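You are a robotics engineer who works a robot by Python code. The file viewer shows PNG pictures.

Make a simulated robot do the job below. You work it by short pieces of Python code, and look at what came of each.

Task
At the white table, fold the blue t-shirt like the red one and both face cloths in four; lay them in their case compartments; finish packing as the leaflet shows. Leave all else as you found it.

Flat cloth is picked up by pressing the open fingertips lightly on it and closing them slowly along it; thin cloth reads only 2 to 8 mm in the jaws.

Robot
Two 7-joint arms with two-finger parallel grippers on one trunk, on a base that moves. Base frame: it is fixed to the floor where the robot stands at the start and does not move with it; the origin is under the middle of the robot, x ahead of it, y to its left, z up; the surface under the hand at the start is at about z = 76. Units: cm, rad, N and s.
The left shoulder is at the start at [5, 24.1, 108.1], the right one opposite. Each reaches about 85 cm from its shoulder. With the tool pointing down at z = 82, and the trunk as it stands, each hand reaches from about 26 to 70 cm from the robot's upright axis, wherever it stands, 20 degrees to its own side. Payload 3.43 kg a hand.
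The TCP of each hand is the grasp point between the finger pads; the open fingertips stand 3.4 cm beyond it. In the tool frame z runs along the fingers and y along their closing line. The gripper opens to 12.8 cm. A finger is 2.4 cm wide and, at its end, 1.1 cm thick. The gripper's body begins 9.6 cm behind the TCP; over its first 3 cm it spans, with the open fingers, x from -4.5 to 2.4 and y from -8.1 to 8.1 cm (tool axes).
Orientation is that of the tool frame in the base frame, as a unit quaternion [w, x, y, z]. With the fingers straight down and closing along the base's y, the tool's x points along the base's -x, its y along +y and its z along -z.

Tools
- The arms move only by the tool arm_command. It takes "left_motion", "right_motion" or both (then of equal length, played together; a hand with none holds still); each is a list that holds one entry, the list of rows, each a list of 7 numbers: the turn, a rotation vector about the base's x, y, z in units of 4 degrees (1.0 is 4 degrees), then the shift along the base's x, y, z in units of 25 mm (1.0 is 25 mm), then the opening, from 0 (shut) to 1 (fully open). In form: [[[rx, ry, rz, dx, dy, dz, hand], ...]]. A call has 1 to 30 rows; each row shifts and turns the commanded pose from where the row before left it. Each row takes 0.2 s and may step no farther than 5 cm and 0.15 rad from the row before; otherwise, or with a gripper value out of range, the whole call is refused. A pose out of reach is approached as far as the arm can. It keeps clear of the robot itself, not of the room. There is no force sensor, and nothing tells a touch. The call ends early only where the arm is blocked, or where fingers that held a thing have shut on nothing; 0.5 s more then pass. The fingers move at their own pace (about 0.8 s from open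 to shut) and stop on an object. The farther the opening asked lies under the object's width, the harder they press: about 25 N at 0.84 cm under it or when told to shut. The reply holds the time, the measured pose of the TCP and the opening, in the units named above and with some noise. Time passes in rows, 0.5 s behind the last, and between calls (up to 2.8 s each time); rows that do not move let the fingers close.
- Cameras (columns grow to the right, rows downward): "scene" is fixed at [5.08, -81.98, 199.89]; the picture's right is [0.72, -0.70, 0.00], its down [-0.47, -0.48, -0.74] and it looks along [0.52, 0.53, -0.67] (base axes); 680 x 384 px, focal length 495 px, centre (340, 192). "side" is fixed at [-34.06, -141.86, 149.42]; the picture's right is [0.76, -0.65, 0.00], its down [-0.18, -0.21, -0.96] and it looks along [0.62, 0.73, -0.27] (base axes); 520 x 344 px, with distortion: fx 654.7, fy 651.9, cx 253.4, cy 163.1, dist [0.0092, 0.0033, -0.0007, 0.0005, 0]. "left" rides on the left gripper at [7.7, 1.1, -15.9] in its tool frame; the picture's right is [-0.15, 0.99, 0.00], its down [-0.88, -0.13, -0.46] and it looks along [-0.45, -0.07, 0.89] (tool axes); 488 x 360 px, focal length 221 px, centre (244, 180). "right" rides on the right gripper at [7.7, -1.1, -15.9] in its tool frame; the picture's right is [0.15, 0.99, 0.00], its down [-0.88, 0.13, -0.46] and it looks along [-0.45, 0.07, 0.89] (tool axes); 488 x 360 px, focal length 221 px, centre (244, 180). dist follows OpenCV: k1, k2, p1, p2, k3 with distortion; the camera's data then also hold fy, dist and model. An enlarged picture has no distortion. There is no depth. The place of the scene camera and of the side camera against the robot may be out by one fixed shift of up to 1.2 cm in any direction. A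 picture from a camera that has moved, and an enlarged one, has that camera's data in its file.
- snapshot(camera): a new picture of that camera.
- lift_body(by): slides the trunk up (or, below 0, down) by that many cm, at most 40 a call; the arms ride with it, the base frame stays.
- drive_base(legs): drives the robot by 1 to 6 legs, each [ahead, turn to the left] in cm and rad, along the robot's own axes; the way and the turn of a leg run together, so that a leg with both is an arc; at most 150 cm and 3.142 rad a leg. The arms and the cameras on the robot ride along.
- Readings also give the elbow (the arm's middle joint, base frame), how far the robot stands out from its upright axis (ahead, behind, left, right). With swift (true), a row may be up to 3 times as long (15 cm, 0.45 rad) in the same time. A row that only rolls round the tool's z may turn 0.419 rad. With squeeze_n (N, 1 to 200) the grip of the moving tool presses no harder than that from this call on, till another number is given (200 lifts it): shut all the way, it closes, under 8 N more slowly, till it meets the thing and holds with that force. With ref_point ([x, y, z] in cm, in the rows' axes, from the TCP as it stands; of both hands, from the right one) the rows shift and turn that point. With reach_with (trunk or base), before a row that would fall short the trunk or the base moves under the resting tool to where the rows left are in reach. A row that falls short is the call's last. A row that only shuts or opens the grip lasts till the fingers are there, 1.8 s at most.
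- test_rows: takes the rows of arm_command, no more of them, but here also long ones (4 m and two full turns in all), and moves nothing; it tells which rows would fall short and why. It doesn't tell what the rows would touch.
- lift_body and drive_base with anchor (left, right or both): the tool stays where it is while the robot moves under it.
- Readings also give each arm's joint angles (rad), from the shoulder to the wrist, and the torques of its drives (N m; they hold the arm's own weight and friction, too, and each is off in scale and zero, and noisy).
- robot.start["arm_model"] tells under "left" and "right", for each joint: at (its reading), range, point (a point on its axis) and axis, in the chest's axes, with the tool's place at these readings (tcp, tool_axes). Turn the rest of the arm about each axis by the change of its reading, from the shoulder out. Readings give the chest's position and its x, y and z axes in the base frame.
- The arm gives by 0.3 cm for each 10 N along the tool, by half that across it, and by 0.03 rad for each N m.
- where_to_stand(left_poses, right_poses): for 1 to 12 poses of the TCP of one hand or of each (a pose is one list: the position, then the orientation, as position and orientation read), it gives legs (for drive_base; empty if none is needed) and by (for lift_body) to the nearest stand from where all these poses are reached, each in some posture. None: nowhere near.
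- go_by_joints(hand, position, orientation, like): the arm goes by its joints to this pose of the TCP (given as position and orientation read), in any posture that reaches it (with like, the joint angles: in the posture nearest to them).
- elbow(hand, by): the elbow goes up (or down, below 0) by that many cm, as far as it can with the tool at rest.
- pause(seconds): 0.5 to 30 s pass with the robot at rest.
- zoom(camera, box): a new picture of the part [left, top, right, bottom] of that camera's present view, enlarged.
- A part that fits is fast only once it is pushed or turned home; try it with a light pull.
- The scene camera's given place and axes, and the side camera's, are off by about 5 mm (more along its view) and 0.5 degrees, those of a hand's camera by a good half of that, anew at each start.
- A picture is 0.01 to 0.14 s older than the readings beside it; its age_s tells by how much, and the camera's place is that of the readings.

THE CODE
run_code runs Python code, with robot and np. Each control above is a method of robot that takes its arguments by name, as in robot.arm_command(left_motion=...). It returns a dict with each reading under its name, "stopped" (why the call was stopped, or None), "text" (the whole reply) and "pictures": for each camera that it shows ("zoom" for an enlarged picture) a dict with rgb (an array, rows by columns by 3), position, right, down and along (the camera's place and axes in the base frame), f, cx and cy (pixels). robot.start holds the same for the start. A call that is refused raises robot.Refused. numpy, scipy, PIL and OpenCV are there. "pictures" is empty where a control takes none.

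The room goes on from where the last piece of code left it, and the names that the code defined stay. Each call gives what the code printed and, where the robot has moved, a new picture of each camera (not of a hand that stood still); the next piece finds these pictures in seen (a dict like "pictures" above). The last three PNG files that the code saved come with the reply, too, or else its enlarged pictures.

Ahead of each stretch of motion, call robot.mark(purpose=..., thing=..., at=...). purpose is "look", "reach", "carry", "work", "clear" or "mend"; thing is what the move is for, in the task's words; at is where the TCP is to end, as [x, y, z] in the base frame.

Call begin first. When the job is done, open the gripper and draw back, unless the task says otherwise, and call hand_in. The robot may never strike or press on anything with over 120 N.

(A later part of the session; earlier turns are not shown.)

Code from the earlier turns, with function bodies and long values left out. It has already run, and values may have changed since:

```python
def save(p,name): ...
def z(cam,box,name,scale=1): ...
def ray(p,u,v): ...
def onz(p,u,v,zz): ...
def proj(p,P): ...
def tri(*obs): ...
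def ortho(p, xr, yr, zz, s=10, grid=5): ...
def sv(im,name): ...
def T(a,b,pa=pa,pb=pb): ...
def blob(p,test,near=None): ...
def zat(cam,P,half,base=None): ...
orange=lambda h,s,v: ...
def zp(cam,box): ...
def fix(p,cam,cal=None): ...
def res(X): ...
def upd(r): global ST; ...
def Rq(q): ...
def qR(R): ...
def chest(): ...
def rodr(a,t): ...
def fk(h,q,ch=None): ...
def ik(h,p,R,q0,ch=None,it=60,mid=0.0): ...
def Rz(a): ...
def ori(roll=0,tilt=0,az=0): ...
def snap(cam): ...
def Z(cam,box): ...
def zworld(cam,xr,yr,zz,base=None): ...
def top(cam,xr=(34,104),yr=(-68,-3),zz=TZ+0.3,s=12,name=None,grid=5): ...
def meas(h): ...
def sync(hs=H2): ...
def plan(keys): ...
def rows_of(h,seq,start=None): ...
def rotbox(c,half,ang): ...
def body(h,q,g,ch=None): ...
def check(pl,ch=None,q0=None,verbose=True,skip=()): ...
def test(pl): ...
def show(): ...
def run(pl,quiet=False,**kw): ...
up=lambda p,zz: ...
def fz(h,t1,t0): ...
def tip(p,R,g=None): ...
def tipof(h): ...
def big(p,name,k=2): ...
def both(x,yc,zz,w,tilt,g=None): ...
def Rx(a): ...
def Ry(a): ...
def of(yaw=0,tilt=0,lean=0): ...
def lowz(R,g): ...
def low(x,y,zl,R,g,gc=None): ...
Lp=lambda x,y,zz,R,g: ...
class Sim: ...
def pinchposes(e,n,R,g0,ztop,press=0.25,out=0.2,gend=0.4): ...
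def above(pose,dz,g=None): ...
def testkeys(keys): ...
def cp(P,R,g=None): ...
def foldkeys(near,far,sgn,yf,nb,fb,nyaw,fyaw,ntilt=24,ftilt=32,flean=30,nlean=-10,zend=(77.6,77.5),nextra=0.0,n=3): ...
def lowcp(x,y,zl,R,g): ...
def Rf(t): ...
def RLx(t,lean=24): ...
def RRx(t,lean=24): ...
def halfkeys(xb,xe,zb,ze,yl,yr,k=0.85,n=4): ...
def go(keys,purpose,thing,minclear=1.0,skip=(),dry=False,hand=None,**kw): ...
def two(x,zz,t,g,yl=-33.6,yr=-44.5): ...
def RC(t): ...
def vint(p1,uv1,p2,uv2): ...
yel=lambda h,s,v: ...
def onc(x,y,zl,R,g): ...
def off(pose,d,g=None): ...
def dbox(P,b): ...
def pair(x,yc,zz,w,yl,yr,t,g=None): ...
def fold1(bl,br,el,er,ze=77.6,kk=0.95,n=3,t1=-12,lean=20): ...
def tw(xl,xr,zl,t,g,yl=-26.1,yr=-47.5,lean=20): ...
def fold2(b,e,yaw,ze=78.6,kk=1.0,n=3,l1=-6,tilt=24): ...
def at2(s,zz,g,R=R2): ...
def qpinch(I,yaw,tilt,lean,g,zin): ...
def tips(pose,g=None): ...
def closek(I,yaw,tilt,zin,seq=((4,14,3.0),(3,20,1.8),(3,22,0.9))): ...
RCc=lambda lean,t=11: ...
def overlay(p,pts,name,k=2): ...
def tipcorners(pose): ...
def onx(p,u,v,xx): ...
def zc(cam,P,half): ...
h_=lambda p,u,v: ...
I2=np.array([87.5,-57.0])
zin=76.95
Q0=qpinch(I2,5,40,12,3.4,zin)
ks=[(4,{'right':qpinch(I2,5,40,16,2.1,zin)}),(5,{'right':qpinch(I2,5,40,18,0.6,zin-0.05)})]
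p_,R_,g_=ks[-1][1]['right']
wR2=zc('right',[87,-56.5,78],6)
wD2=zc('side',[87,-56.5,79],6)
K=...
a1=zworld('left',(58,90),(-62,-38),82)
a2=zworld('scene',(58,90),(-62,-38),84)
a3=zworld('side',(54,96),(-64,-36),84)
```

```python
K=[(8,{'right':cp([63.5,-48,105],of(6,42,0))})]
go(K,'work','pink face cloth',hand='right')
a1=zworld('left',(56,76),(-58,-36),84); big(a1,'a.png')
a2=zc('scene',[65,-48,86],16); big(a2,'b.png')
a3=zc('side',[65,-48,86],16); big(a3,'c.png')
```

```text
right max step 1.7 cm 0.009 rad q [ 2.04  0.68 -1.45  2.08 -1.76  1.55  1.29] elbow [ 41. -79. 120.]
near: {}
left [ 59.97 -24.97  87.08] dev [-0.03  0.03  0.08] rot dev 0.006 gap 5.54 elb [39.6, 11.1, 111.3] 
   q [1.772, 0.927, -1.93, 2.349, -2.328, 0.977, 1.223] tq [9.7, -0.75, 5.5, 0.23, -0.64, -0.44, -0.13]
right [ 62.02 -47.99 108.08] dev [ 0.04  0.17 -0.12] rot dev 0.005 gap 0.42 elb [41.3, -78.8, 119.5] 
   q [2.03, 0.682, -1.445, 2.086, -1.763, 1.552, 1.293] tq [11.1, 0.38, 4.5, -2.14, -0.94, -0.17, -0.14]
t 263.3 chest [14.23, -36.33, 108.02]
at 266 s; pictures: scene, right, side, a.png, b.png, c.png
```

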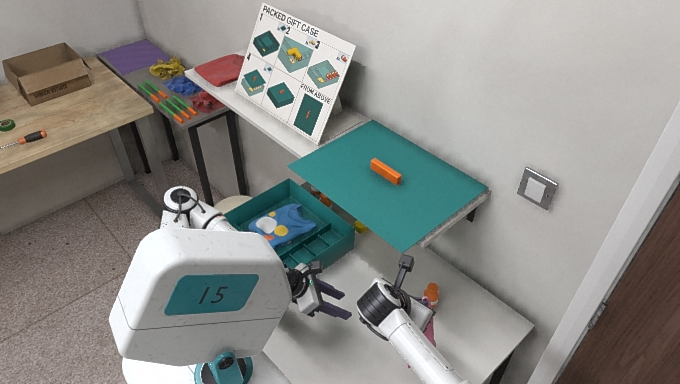

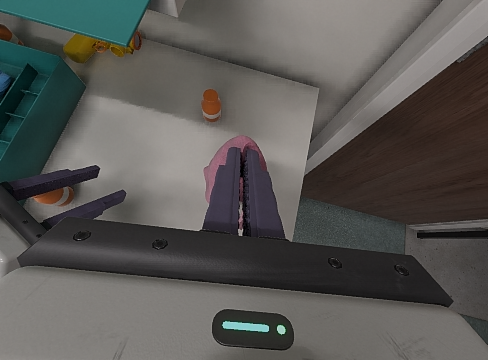

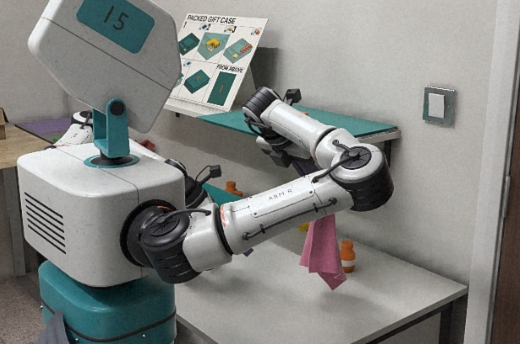

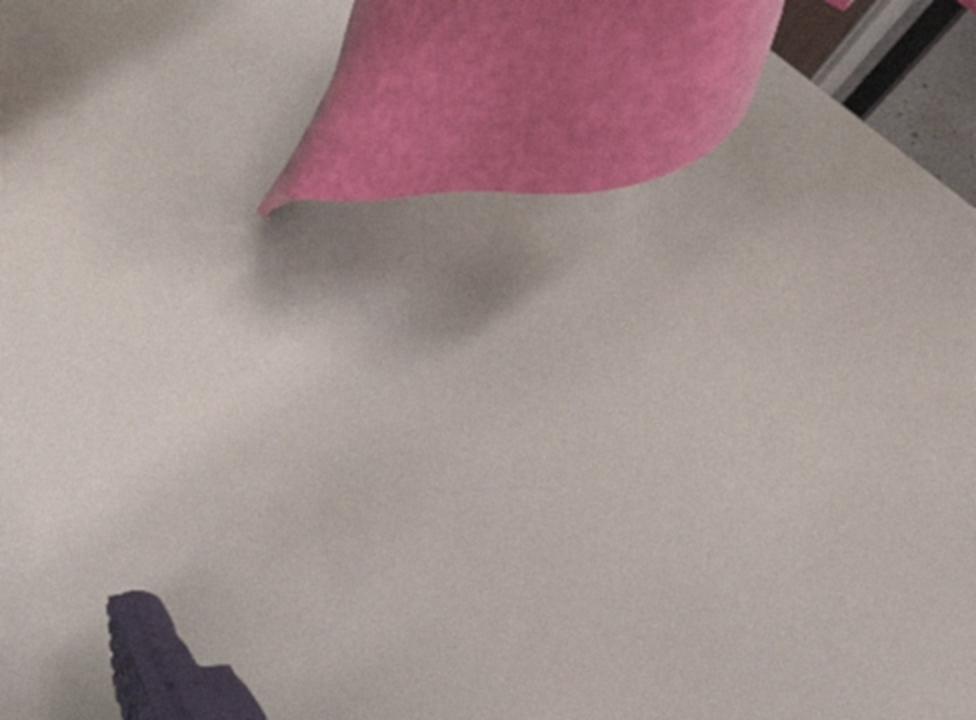

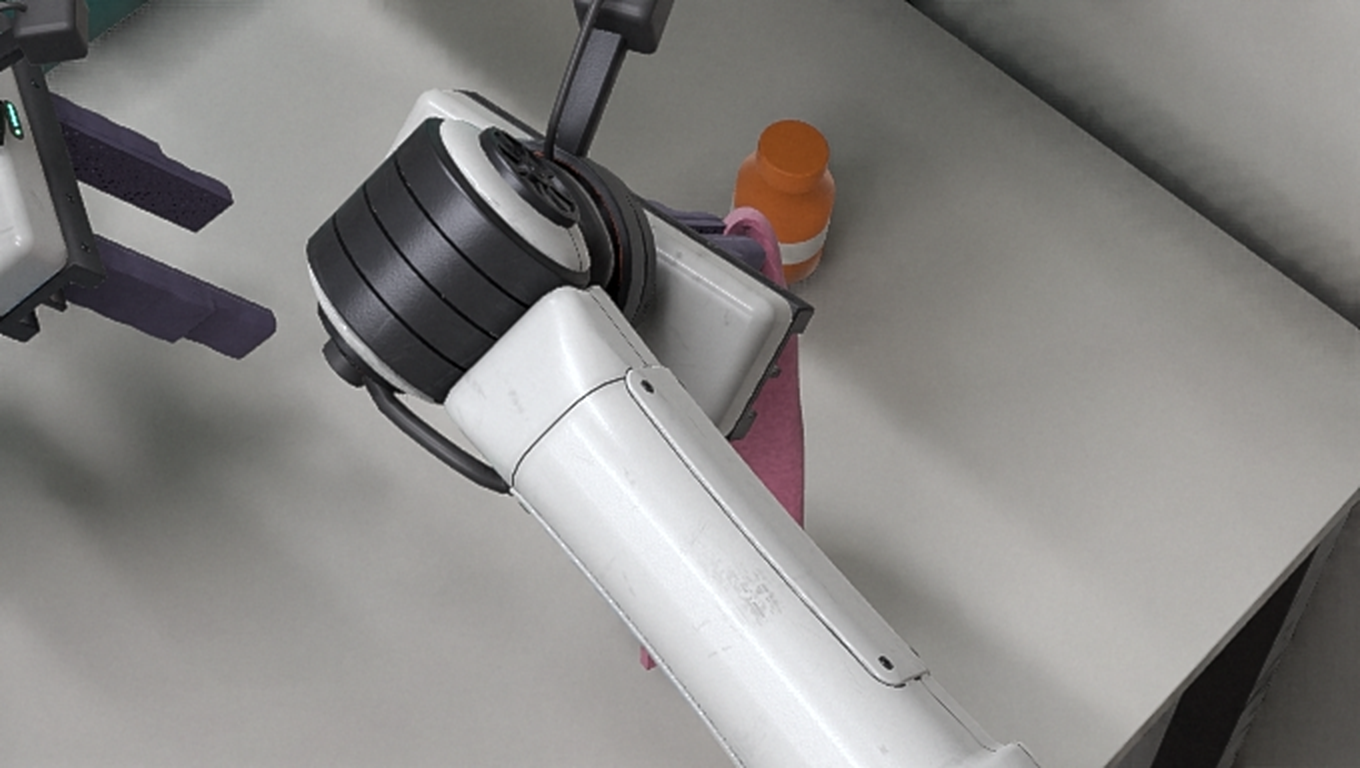

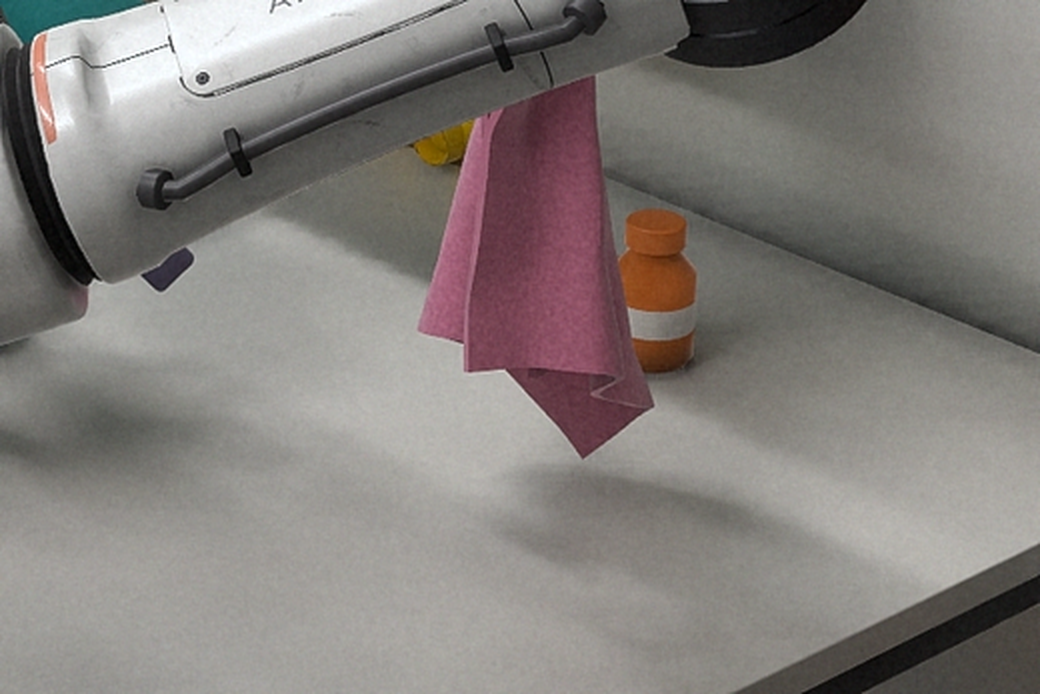

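```python
print('P3',tri(h_(a2,647,668),h_(a3,465,372),h_(a1,838,8)))
print('P4',tri(h_(a3,583,458),h_(a1,263,216)))
for uv in((650,180),(700,157),(735,125)): print('lobe',uv,tri(h_(a3,420,330),h_(a1,*uv)))
b3=zc('side',[64,-48,85],7); big(b3,'a.png')
b1_=snap('left'); big(b1_,'b.png')
b2_=Z('right',[180,110,300,250]); big(b2_,'c.png')
```

```text
P3 (array([ 61.19, -49.52,  86.13]), [1.43, 0.94, 1.58])
P4 (array([ 73.03, -44.59,  76.26]), [0.22, 0.22])
lobe (650, 180) (array([ 62.22, -44.07,  86.1 ]), [0.21, 0.21])
lobe (700, 157) (array([ 61.75, -44.65,  86.52]), [0.1, 0.1])
lobe (735, 125) (array([ 61.56, -45.07,  86.89]), [0.12, 0.12])
at 266 s; pictures: a.png, b.png, c.png
```

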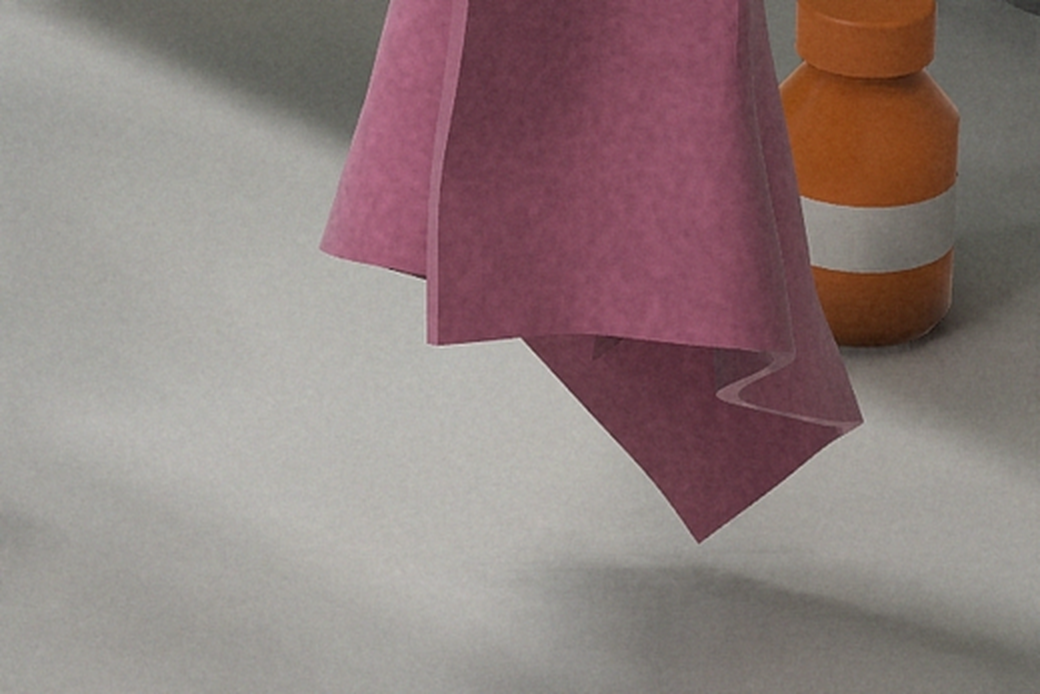

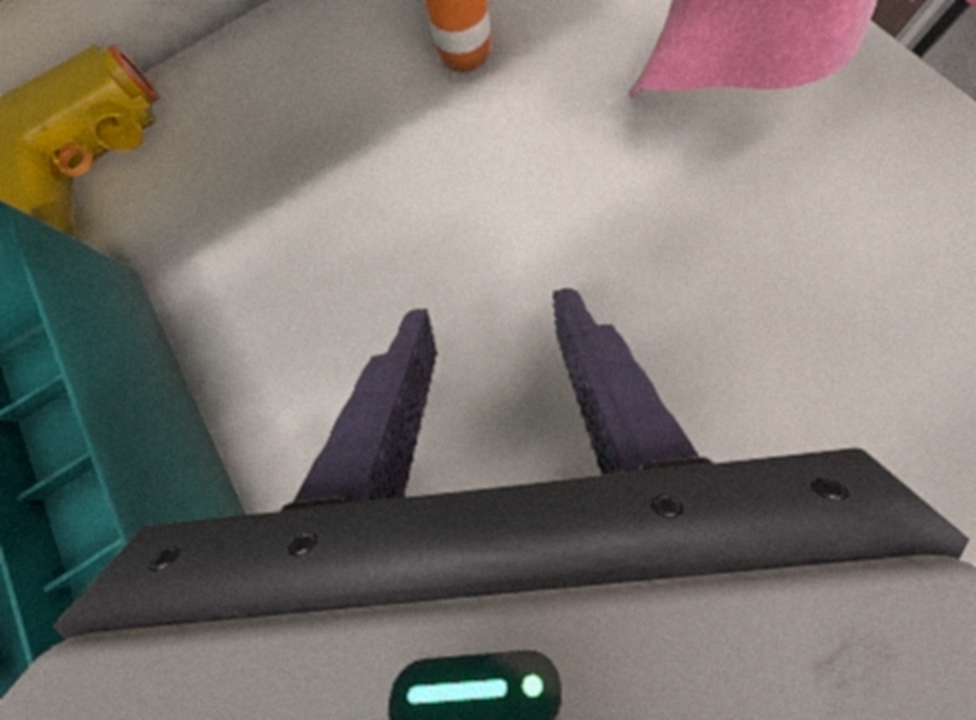

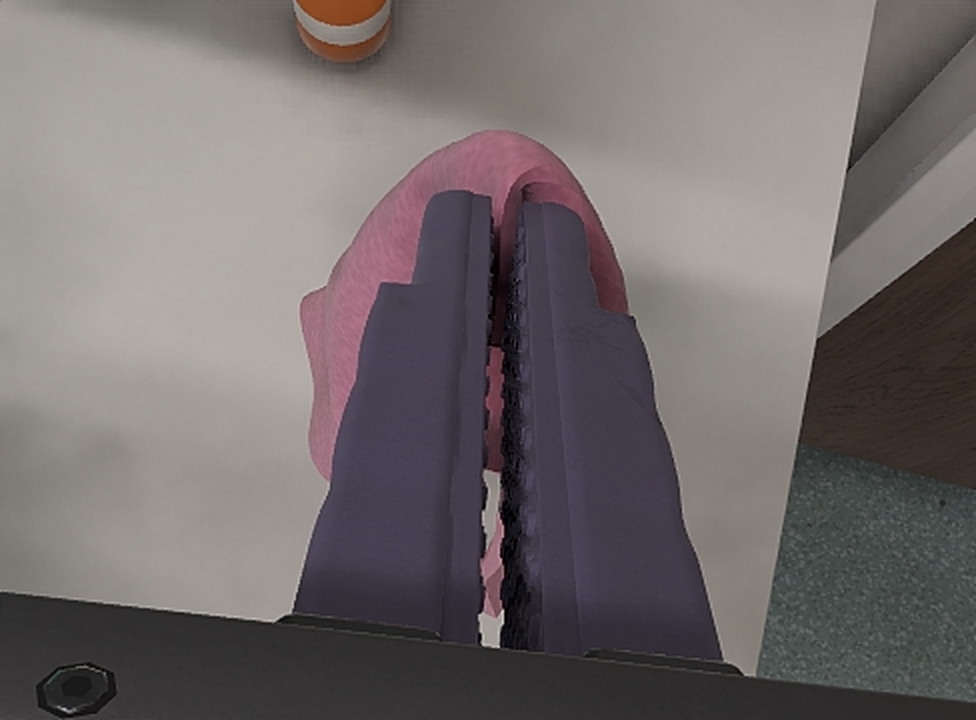

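```python
c2=zc('scene',[60,-51,86],6); big(c2,'a.png')
c1=Z('left',[400,0,488,65]); big(c1,'b.png')
print('P3 side+right',tri(h_(b3,432,345),h_(b2_,492,617)))
print('P3 side+scene',tri(h_(b3,432,345),h_(a2,647,668)))
print('P1? side+left',tri(h_(b3,594,360),h_(a1,838,8)))
```

```text
P3 side+right (array([ 59.03, -50.37,  87.41]), [0.03, 0.03])
P3 side+scene (array([ 58.99, -50.81,  87.64]), [0.25, 0.25])
P1? side+left (array([ 63.14, -50.7 ,  85.85]), [0.13, 0.13])
at 266 s; pictures: a.png, b.png
```

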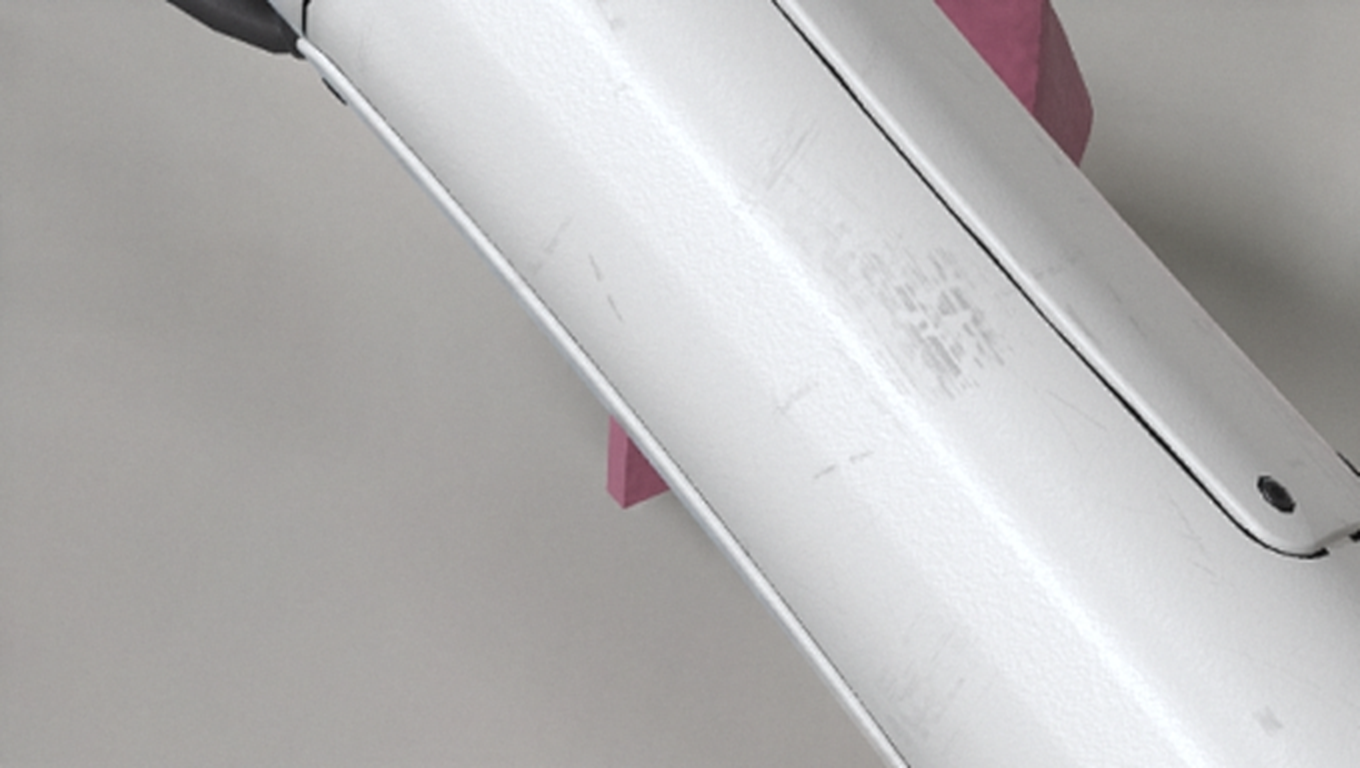

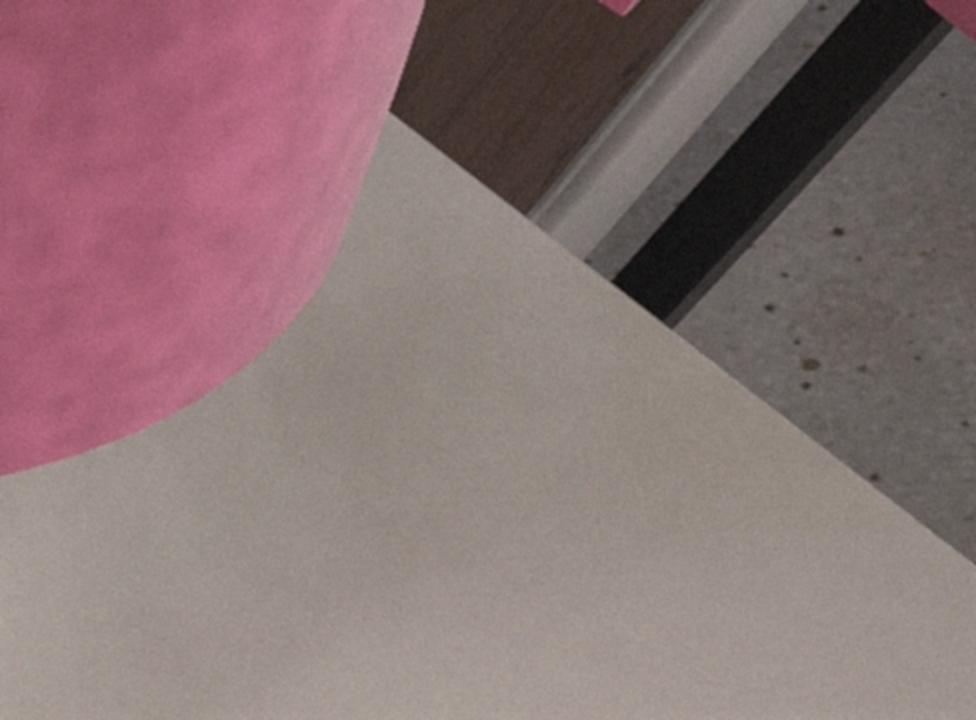

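```python
def planeN(p,uv1,uv2):
    o,d1=ray(p,uv1[0]/2,uv1[1]/2); o,d2=ray(p,uv2[0]/2,uv2[1]/2); n=np.cross(d1,d2); return n/np.linalg.norm(n)
d=np.cross(planeN(c2,(626,508),(668,490)),planeN(b3,(438,345),(520,337))); d/=np.linalg.norm(d); d*=np.sign(d[0]); print('bottom edge',d.round(2),np.degrees(np.arctan2(d[1],d[0])))
print('P3',tri(h_(b3,436,346),h_(c2,626,508)),tri(h_(b3,427,343),h_(c2,608,490)))
P3=np.array([59.0,-50.45,87.5])
yaw=-30; Rg=of(yaw,62); hd=np.array([np.cos(np.radians(yaw)),np.sin(np.radians(yaw)),0])
G=tip(P3+hd*2.5+[0,0,1.0],Rg,3.6); preG=off(G,-hd*5.5+[0,0,0.8])
K=[(6,{'left':((54,-34,90),of(-29,54),4.5)}),(7,{'left':preG})]
with Sim() as s:
    s.go(K); s.go([(5,{'left':G})])
print(testkeys(K+[(5,{'left':G})]))
```

```text
bottom edge [ 0.95 -0.31 -0.08] -18.315428762919417
P3 (array([ 58.93, -50.65,  87.53]), [0.02, 0.02]) (array([ 59.03, -50.28,  87.42]), [0.01, 0.01])
left max step 2.1 cm 0.035 rad q [ 1.74  0.05 -1.9   2.24 -2.72  1.48  1.93] elbow [ 50. -13. 113.]
near: {('left', 'IK'): (np.float64(1.0), 2)}
left max step 1.1 cm 0.000 rad q [ 1.72  0.03 -1.91  2.04 -2.72  1.32  1.86] elbow [ 50. -13. 112.]
near: {'arms': (6.0, 4, 'cam', 'body')}
left hand would fall short: row 4, 5 (row 4: joint 4 at its end (1 is at the shoulder); short by 1.0 cm and 0.017 rad; another posture of the arm reaches the last pose; with reach_with the robot looks for a place from which the rows are in reach)
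at 266 s; pictures: scene, side
```

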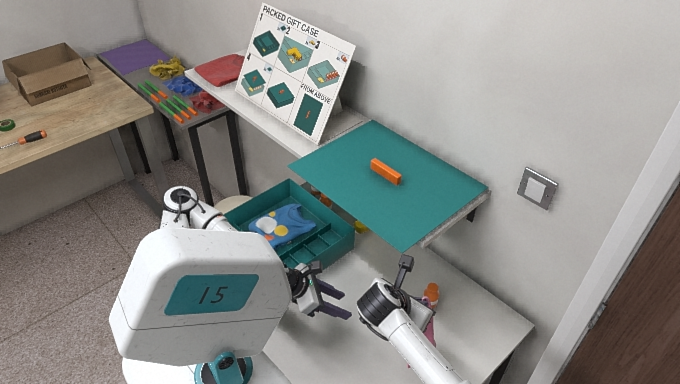

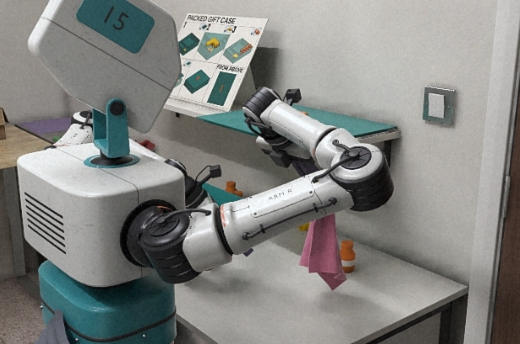

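```python
yaw=-24; Rg=of(yaw,56); hd=np.array([np.cos(np.radians(yaw)),np.sin(np.radians(yaw)),0])
G=tip(P3+hd*2.3+[0,0,1.0],Rg,3.2); preG=off(G,-hd*4.6+[0,0,0.8])
K=[(6,{'left':((54.5,-35,89),of(-27,42),4.5)}),(7,{'left':preG})]
print(testkeys(K+[(5,{'left':G})]))
if go(K,'reach','pink face cloth',hand='left'):
    d1=zc('left',[61,-50,88],8); overlay(d1,tipcorners(G),'a.png')
    d3=zc('side',[61,-50,88],7); overlay(d3,tipcorners(G),'b.png')
```

```text
every row is in reach
left max step 2.1 cm 0.036 rad q [ 1.71 -0.   -1.78  2.13 -2.53  1.55  1.86] elbow [ 50. -15. 112.]
near: {'arms': (5.6, 11, 'cam', 'body')}
left [ 54.32 -48.31  91.26] dev [-0.    0.06  0.06] rot dev 0.006 gap 3.14 elb [50.3, -14.5, 111.4] 
   q [1.689, 0.003, -1.777, 2.136, -2.548, 1.552, 1.847] tq [10.52, 0.82, 5.79, 0.15, -0.98, 0.04, -0.1]
right [ 62.01 -48.01 108.05] dev [ 0.03  0.15 -0.15] rot dev 0.005 gap 0.42 elb [41.3, -78.8, 119.5] 
   q [2.028, 0.684, -1.447, 2.089, -1.768, 1.548, 1.297] tq [11.18, -0.2, 4.14, -2.54, -0.86, -0.05, -0.17]
t 269.9 chest [14.22, -36.33, 108.17]
at 270 s; pictures: scene, left, side, a.png, b.png
```

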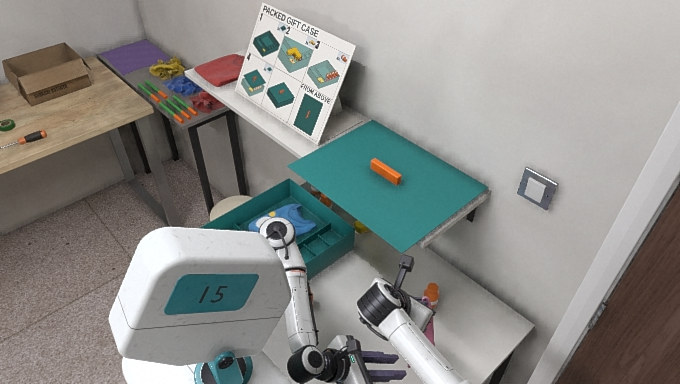

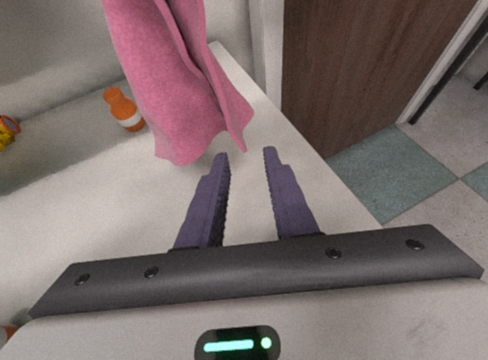

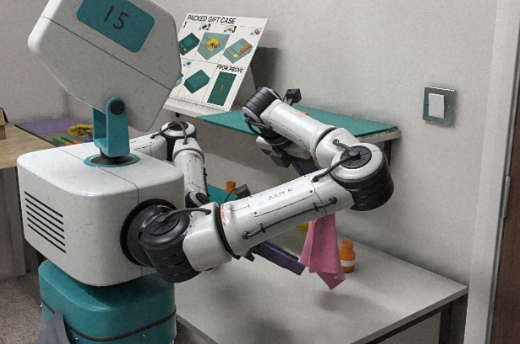

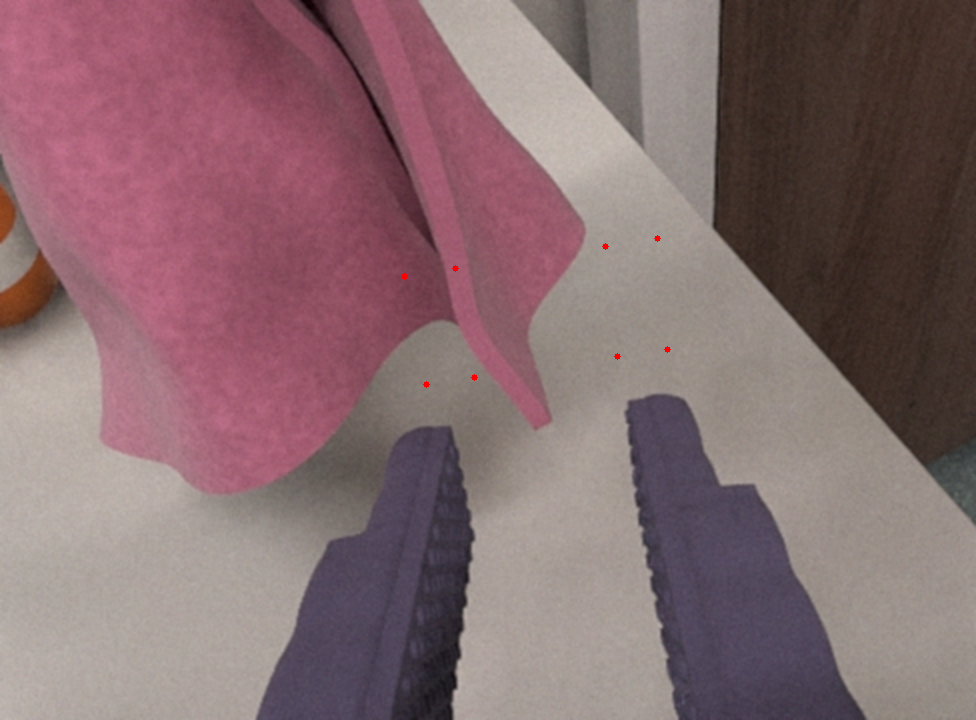

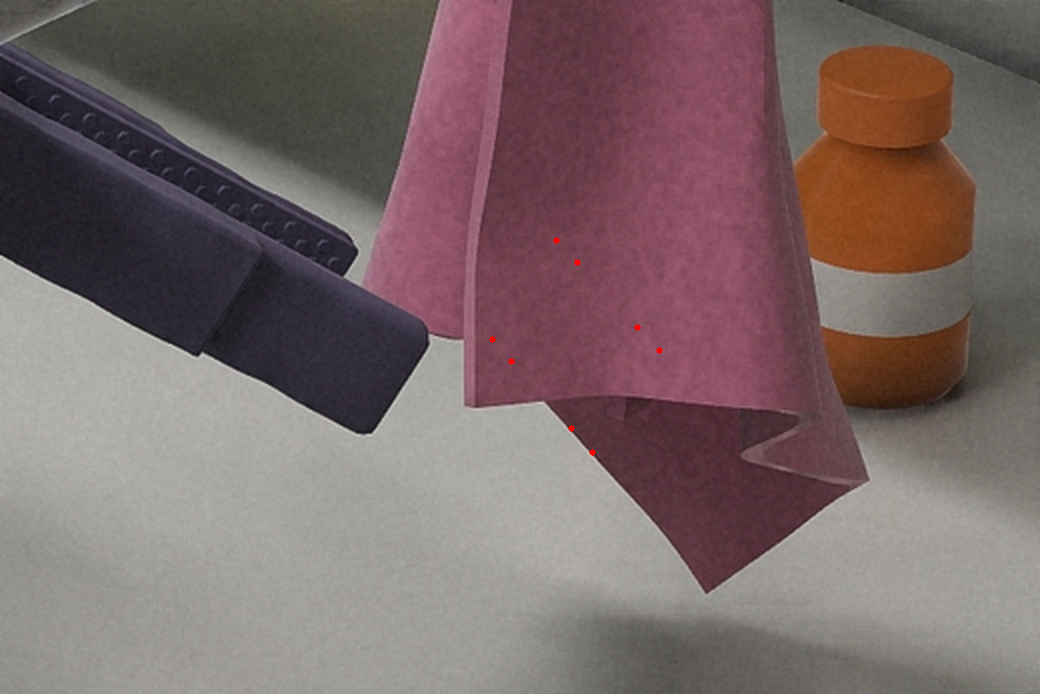

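```python
G=tip(P3+hd*2.15+[0,0,0.45],Rg,3.0)
go([(5,{'left':G}),(5,{'left':(G[0],G[1],0)})],'reach','pink face cloth',hand='left')
d1=zc('left',[61,-50,88],8); big(d1,'a.png')
d3=zc('side',[61,-50,88],7); big(d3,'b.png')
```

```text
left max step 1.4 cm 0.000 rad q [ 1.66 -0.01 -1.81  1.98 -2.57  1.43  1.78] elbow [ 50. -15. 111.]
near: {'arms': (5.0, 2, 'cam', 'body')}
left [ 58.4  -50.14  89.91] dev [0.01 0.04 0.06] rot dev 0.007 gap 0.3 elb [50.4, -14.7, 110.8] 
   q [1.674, -0.003, -1.812, 1.981, -2.571, 1.417, 1.785] tq [11.32, -0.09, 6.05, -0.25, -0.96, 0.07, -0.09]
right [ 62.01 -48.01 108.05] dev [ 0.03  0.15 -0.15] rot dev 0.005 gap 0.42 elb [41.3, -78.8, 119.5] 
   q [2.028, 0.684, -1.445, 2.087, -1.765, 1.55, 1.295] tq [11.42, -0.17, 4.32, -2.57, -0.86, -0.09, -0.15]
t 277.7 chest [14.22, -36.33, 108.07]
at 278 s; pictures: scene, left, side, a.png, b.png
```

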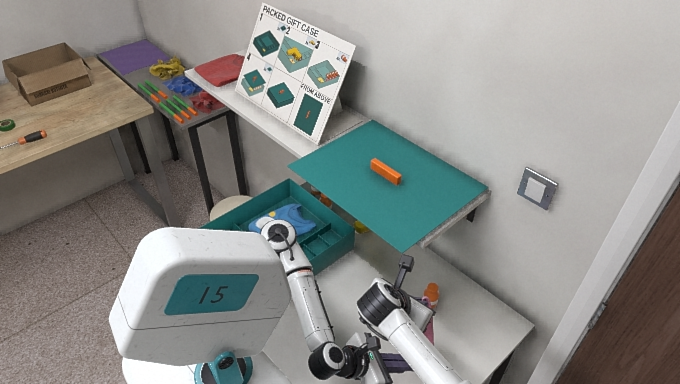

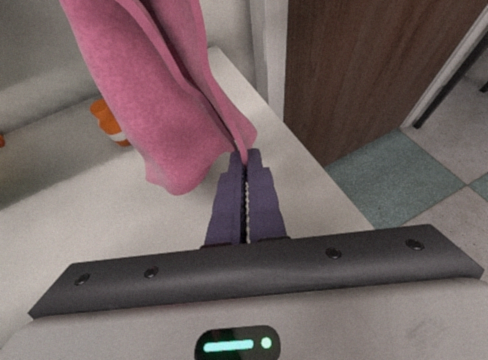

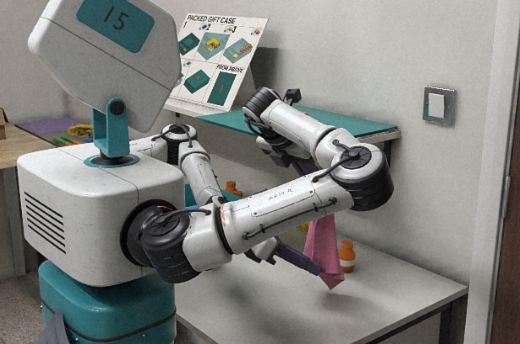

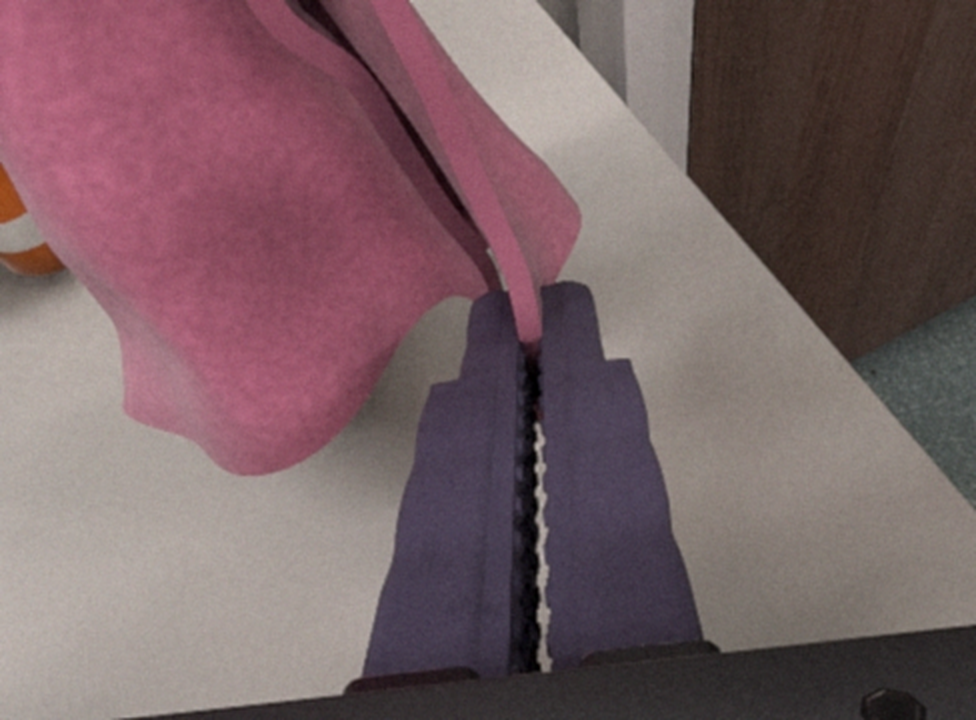

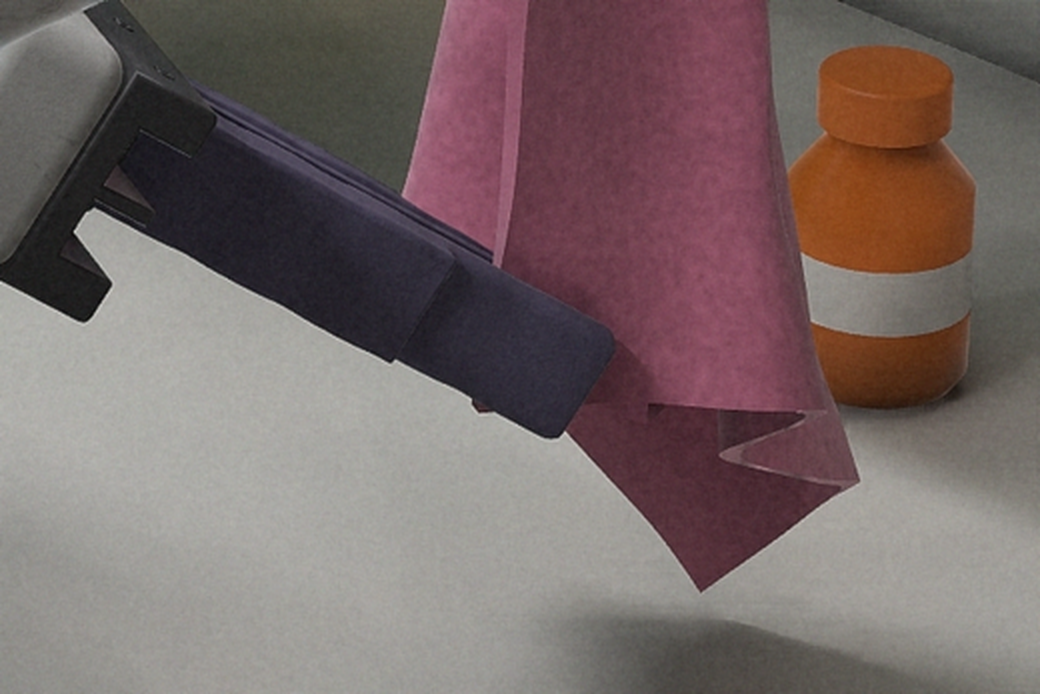

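```python
K=[(6,{'left':tip([58.5,-42,90],of(-30,52)),'right':cp([65,-48,105],of(3,42))}),
   (5,{'left':tip([59.5,-34.5,94.5],of(-38,45)),'right':cp([65,-47.5,104.5],of(0,42))}),
   (4,{'left':tip([61,-29.8,99],of(-44,38)),'right':cp([63.5,-46.5,103],of(-3,42))}),
   (4,{'left':tip([62,-28,101.5],of(-48,34)),'right':cp([62,-46,101.5],of(-5,42))})]
if go(K,'work','pink face cloth',hand='left'):
    e3=zc('side',[62,-37,90],17); big(e3,'a.png')
    e2=zc('scene',[62,-37,90],17); big(e2,'b.png')
```

```text
left max step 1.9 cm 0.040 rad q [ 2.1   0.86 -1.67  2.   -1.32  1.15  0.36] elbow [ 39.  10. 119.]
right max step 0.7 cm 0.013 rad q [ 2.02  0.52 -1.52  2.11 -1.82  1.67  1.64] elbow [ 44. -74. 120.]
near: {'arms': (5.1, 0, 'cam', 'body')}
left [ 60.65 -26.64 104.38] dev [-0.08 -0.05  0.06] rot dev 0.010 gap 0.3 elb [38.6, 9.8, 118.7] 
   q [2.091, 0.864, -1.651, 2.0, -1.321, 1.15, 0.349] tq [11.03, -1.15, 5.62, -2.67, -0.58, -0.23, -0.06]
right [ 60.48 -45.63 104.66] dev [ 0.01  0.24 -0.04] rot dev 0.017 gap 0.42 elb [43.9, -74.5, 120.1] 
   q [2.011, 0.522, -1.508, 2.122, -1.84, 1.669, 1.634] tq [11.12, 1.51, 3.26, -3.04, -0.77, 1.14, -0.06]
t 282.1 chest [14.21, -36.33, 108.12]
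at 283 s; pictures: scene, right, left, side, a.png, b.png
```

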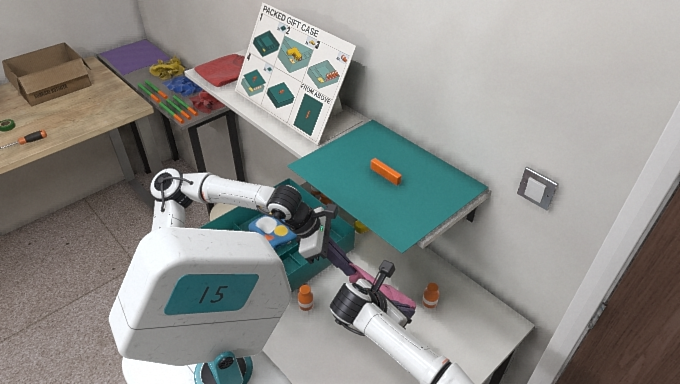

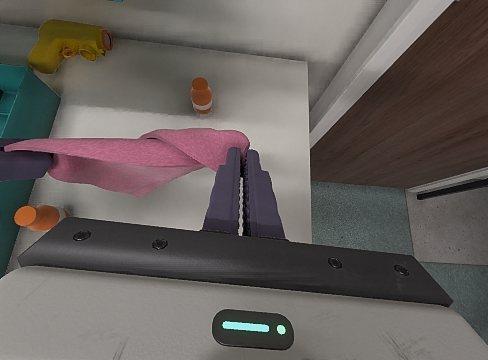

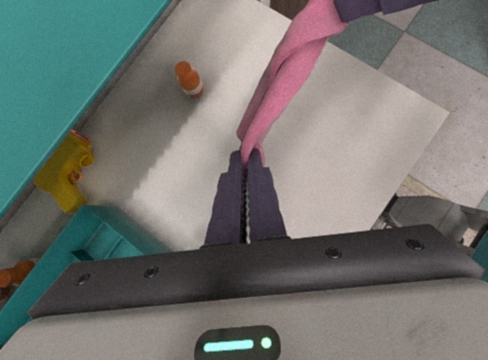

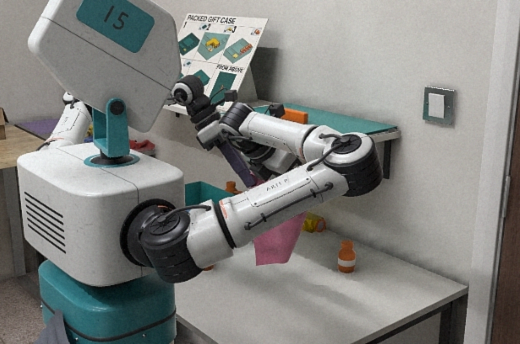

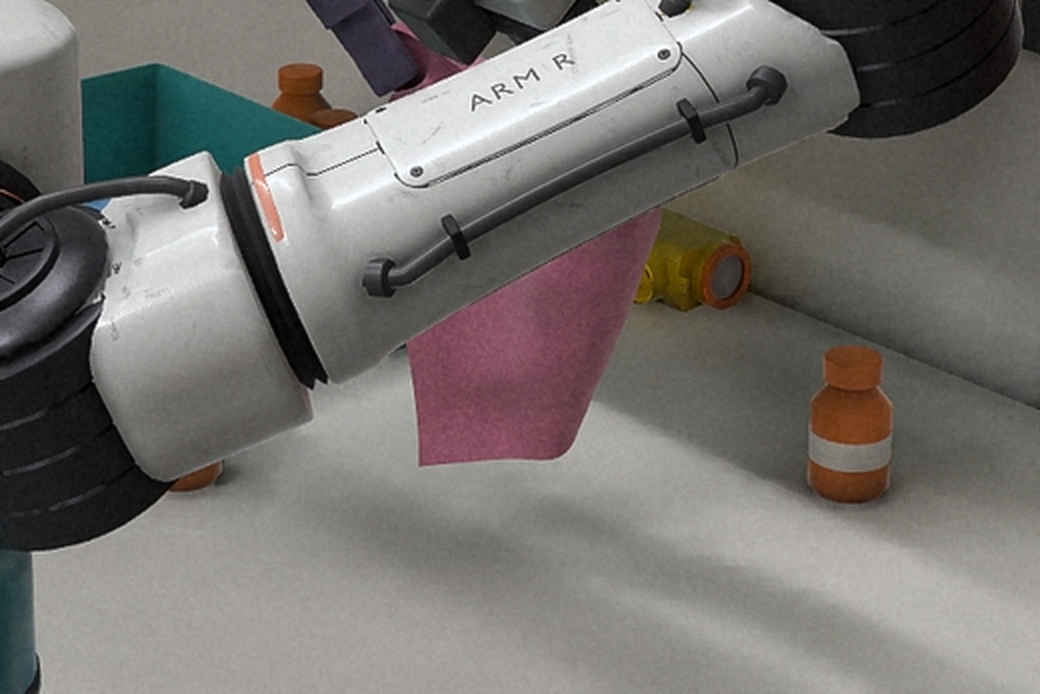

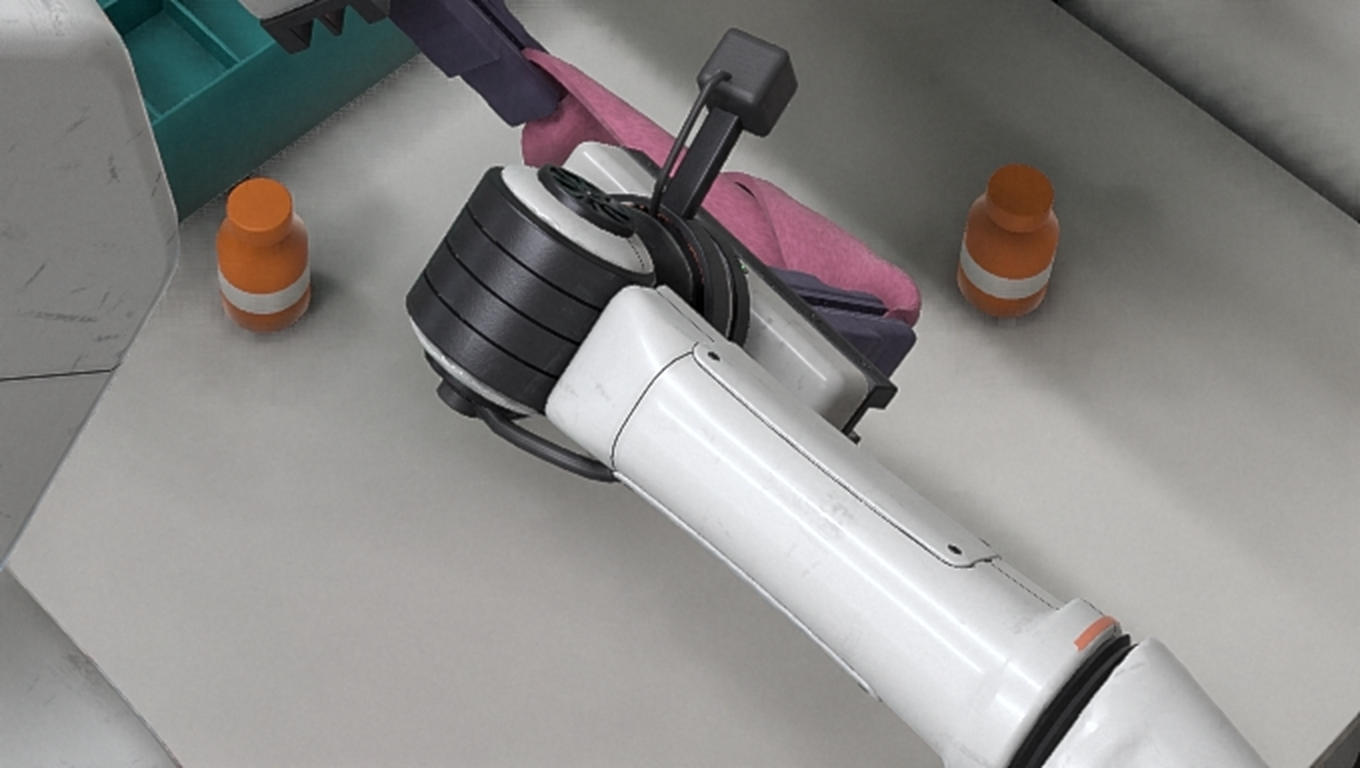

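```python
e1=Z('right',[30,90,270,230]); big(e1,'a.png')
e4=Z('left',[200,0,380,180]); big(e4,'b.png')
```

```text
at 283 s; pictures: a.png, b.png
```

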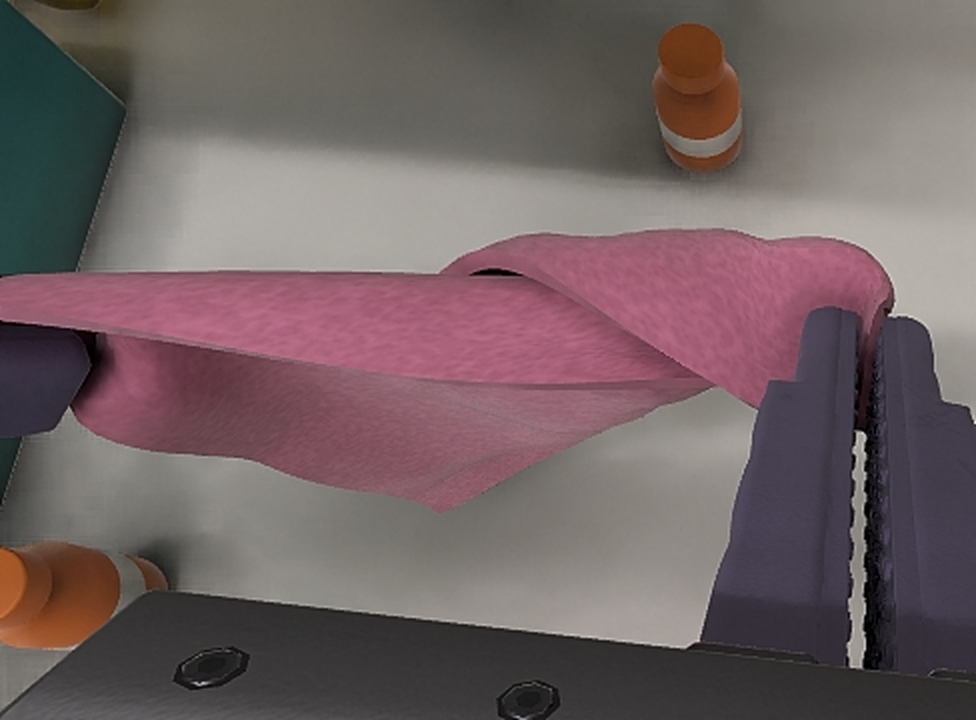

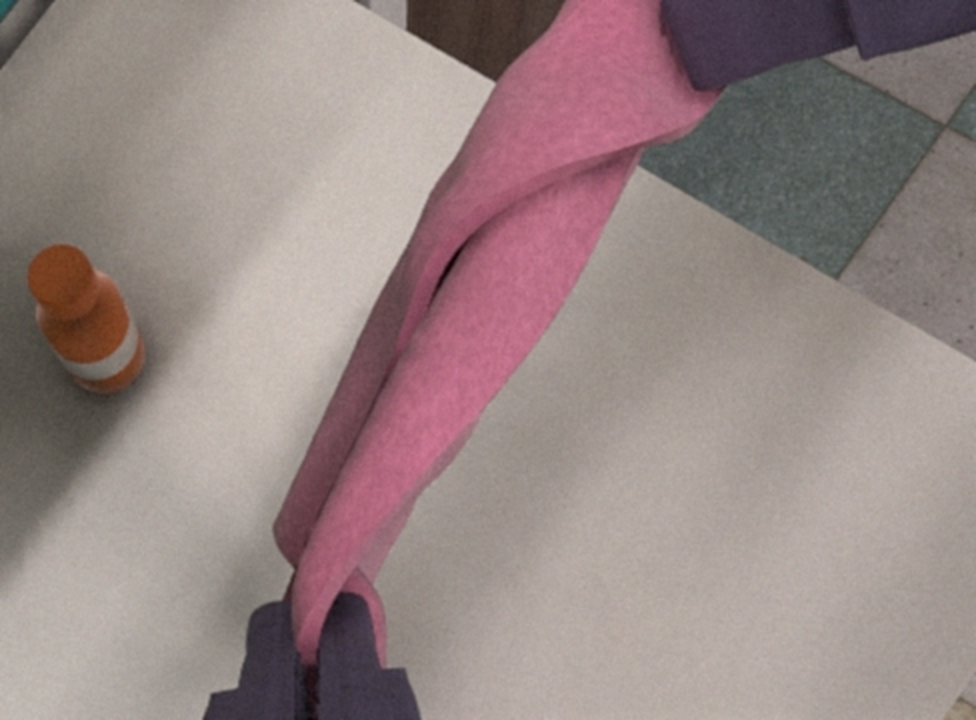

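```python
K=[(5,{'left':tip([62.5,-31,104.5],of(-48,33)),'right':cp([61,-45,96],of(6,43))}),
   (4,{'left':tip([63,-33,106.5],of(-48,32)),'right':cp([60,-42.5,92.5],of(16,45))}),
   (3,{'right':cp([59.5,-42.7,92.3],of(18,45),4.0)}),
   (5,{'right':cp([55,-46,90],of(22,48),4.0)})]
if go(K,'mend','pink face cloth',hand='right'):
    e3=zc('side',[62,-37,90],17); big(e3,'a.png')
    e2=zc('scene',[62,-37,90],17); big(e2,'b.png')
    e1=snap('right'); big(e1,'c.png')
```

```text
left max step 1.0 cm 0.004 rad q [ 2.16  0.64 -1.61  1.79 -1.24  1.25  0.38] elbow [ 41.   4. 123.]
right max step 1.8 cm 0.044 rad q [ 1.    0.62 -0.9   2.46 -2.39  1.77  0.99] elbow [ 41. -77.  95.]
near: {('right', 'IK'): (np.float64(1.2), 14)}
NOT RUN ['right hand would fall short: row 16, 17 (row 16: joint 4 at its end (1 is at the shoulder); short by 1.3 cm and 0.017 rad; the last pose is in reach with the trunk moved by -15.0 cm; with reach_with the robot looks for a place from which the rows are in reach)']
at 283 s; pictures: scene, side
```

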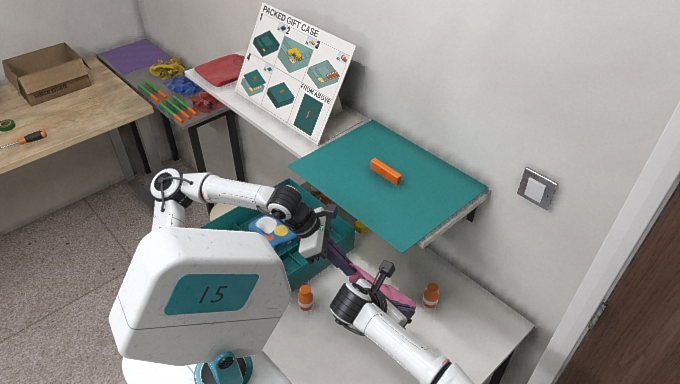

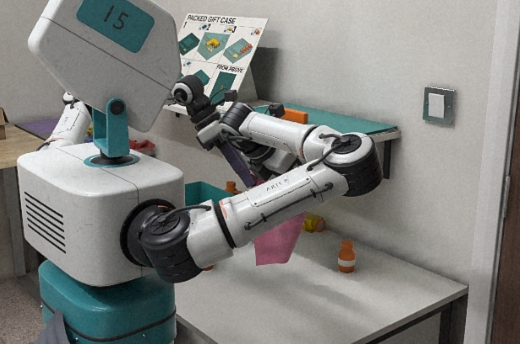

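```python
K=[(5,{'left':tip([62.5,-31,104.5],of(-48,33)),'right':cp([61.5,-45,96],of(8,42))}),
   (4,{'left':tip([63,-33,106.5],of(-48,32)),'right':cp([61,-43,92.5],of(20,42))}),
   (3,{'right':cp([60.7,-43.3,92.3],of(23,42),4.0)}),
   (5,{'right':cp([58,-48.5,90],of(36,42),4.0)})]
if go(K,'mend','pink face cloth',hand='right'):
    e3=zc('side',[62,-37,90],17); big(e3,'a.png')
    e2=zc('scene',[62,-37,90],17); big(e2,'b.png')
    e1=snap('right'); big(e1,'c.png')
```

```text
left max step 1.0 cm 0.004 rad q [ 2.16  0.64 -1.61  1.79 -1.24  1.25  0.38] elbow [ 41.   4. 123.]
right max step 1.9 cm 0.052 rad q [ 1.75  1.09 -1.65  2.42 -1.98  1.02  0.84] elbow [ 35. -87. 111.]
near: {}
left [ 61.87 -31.66 109.49] dev [0.08 0.   0.11] rot dev 0.006 gap 0.3 elb [41.4, 4.3, 122.6] 
   q [2.162, 0.639, -1.613, 1.782, -1.23, 1.244, 0.375] tq [11.48, -1.63, 5.84, -2.98, -0.28, -0.74, -0.14]
right [ 56.75 -49.23  93.01] dev [-0.01  0.17 -0.19] rot dev 0.008 gap 4.0 elb [34.6, -87.2, 110.9] 
   q [1.759, 1.086, -1.67, 2.424, -1.993, 1.005, 0.85] tq [9.26, -0.72, 3.99, -0.63, -0.47, -0.28, -0.04]
t 287.2 chest [14.22, -36.33, 108.06]
at 291 s; pictures: scene, right, left, side, a.png, b.png, c.png
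```

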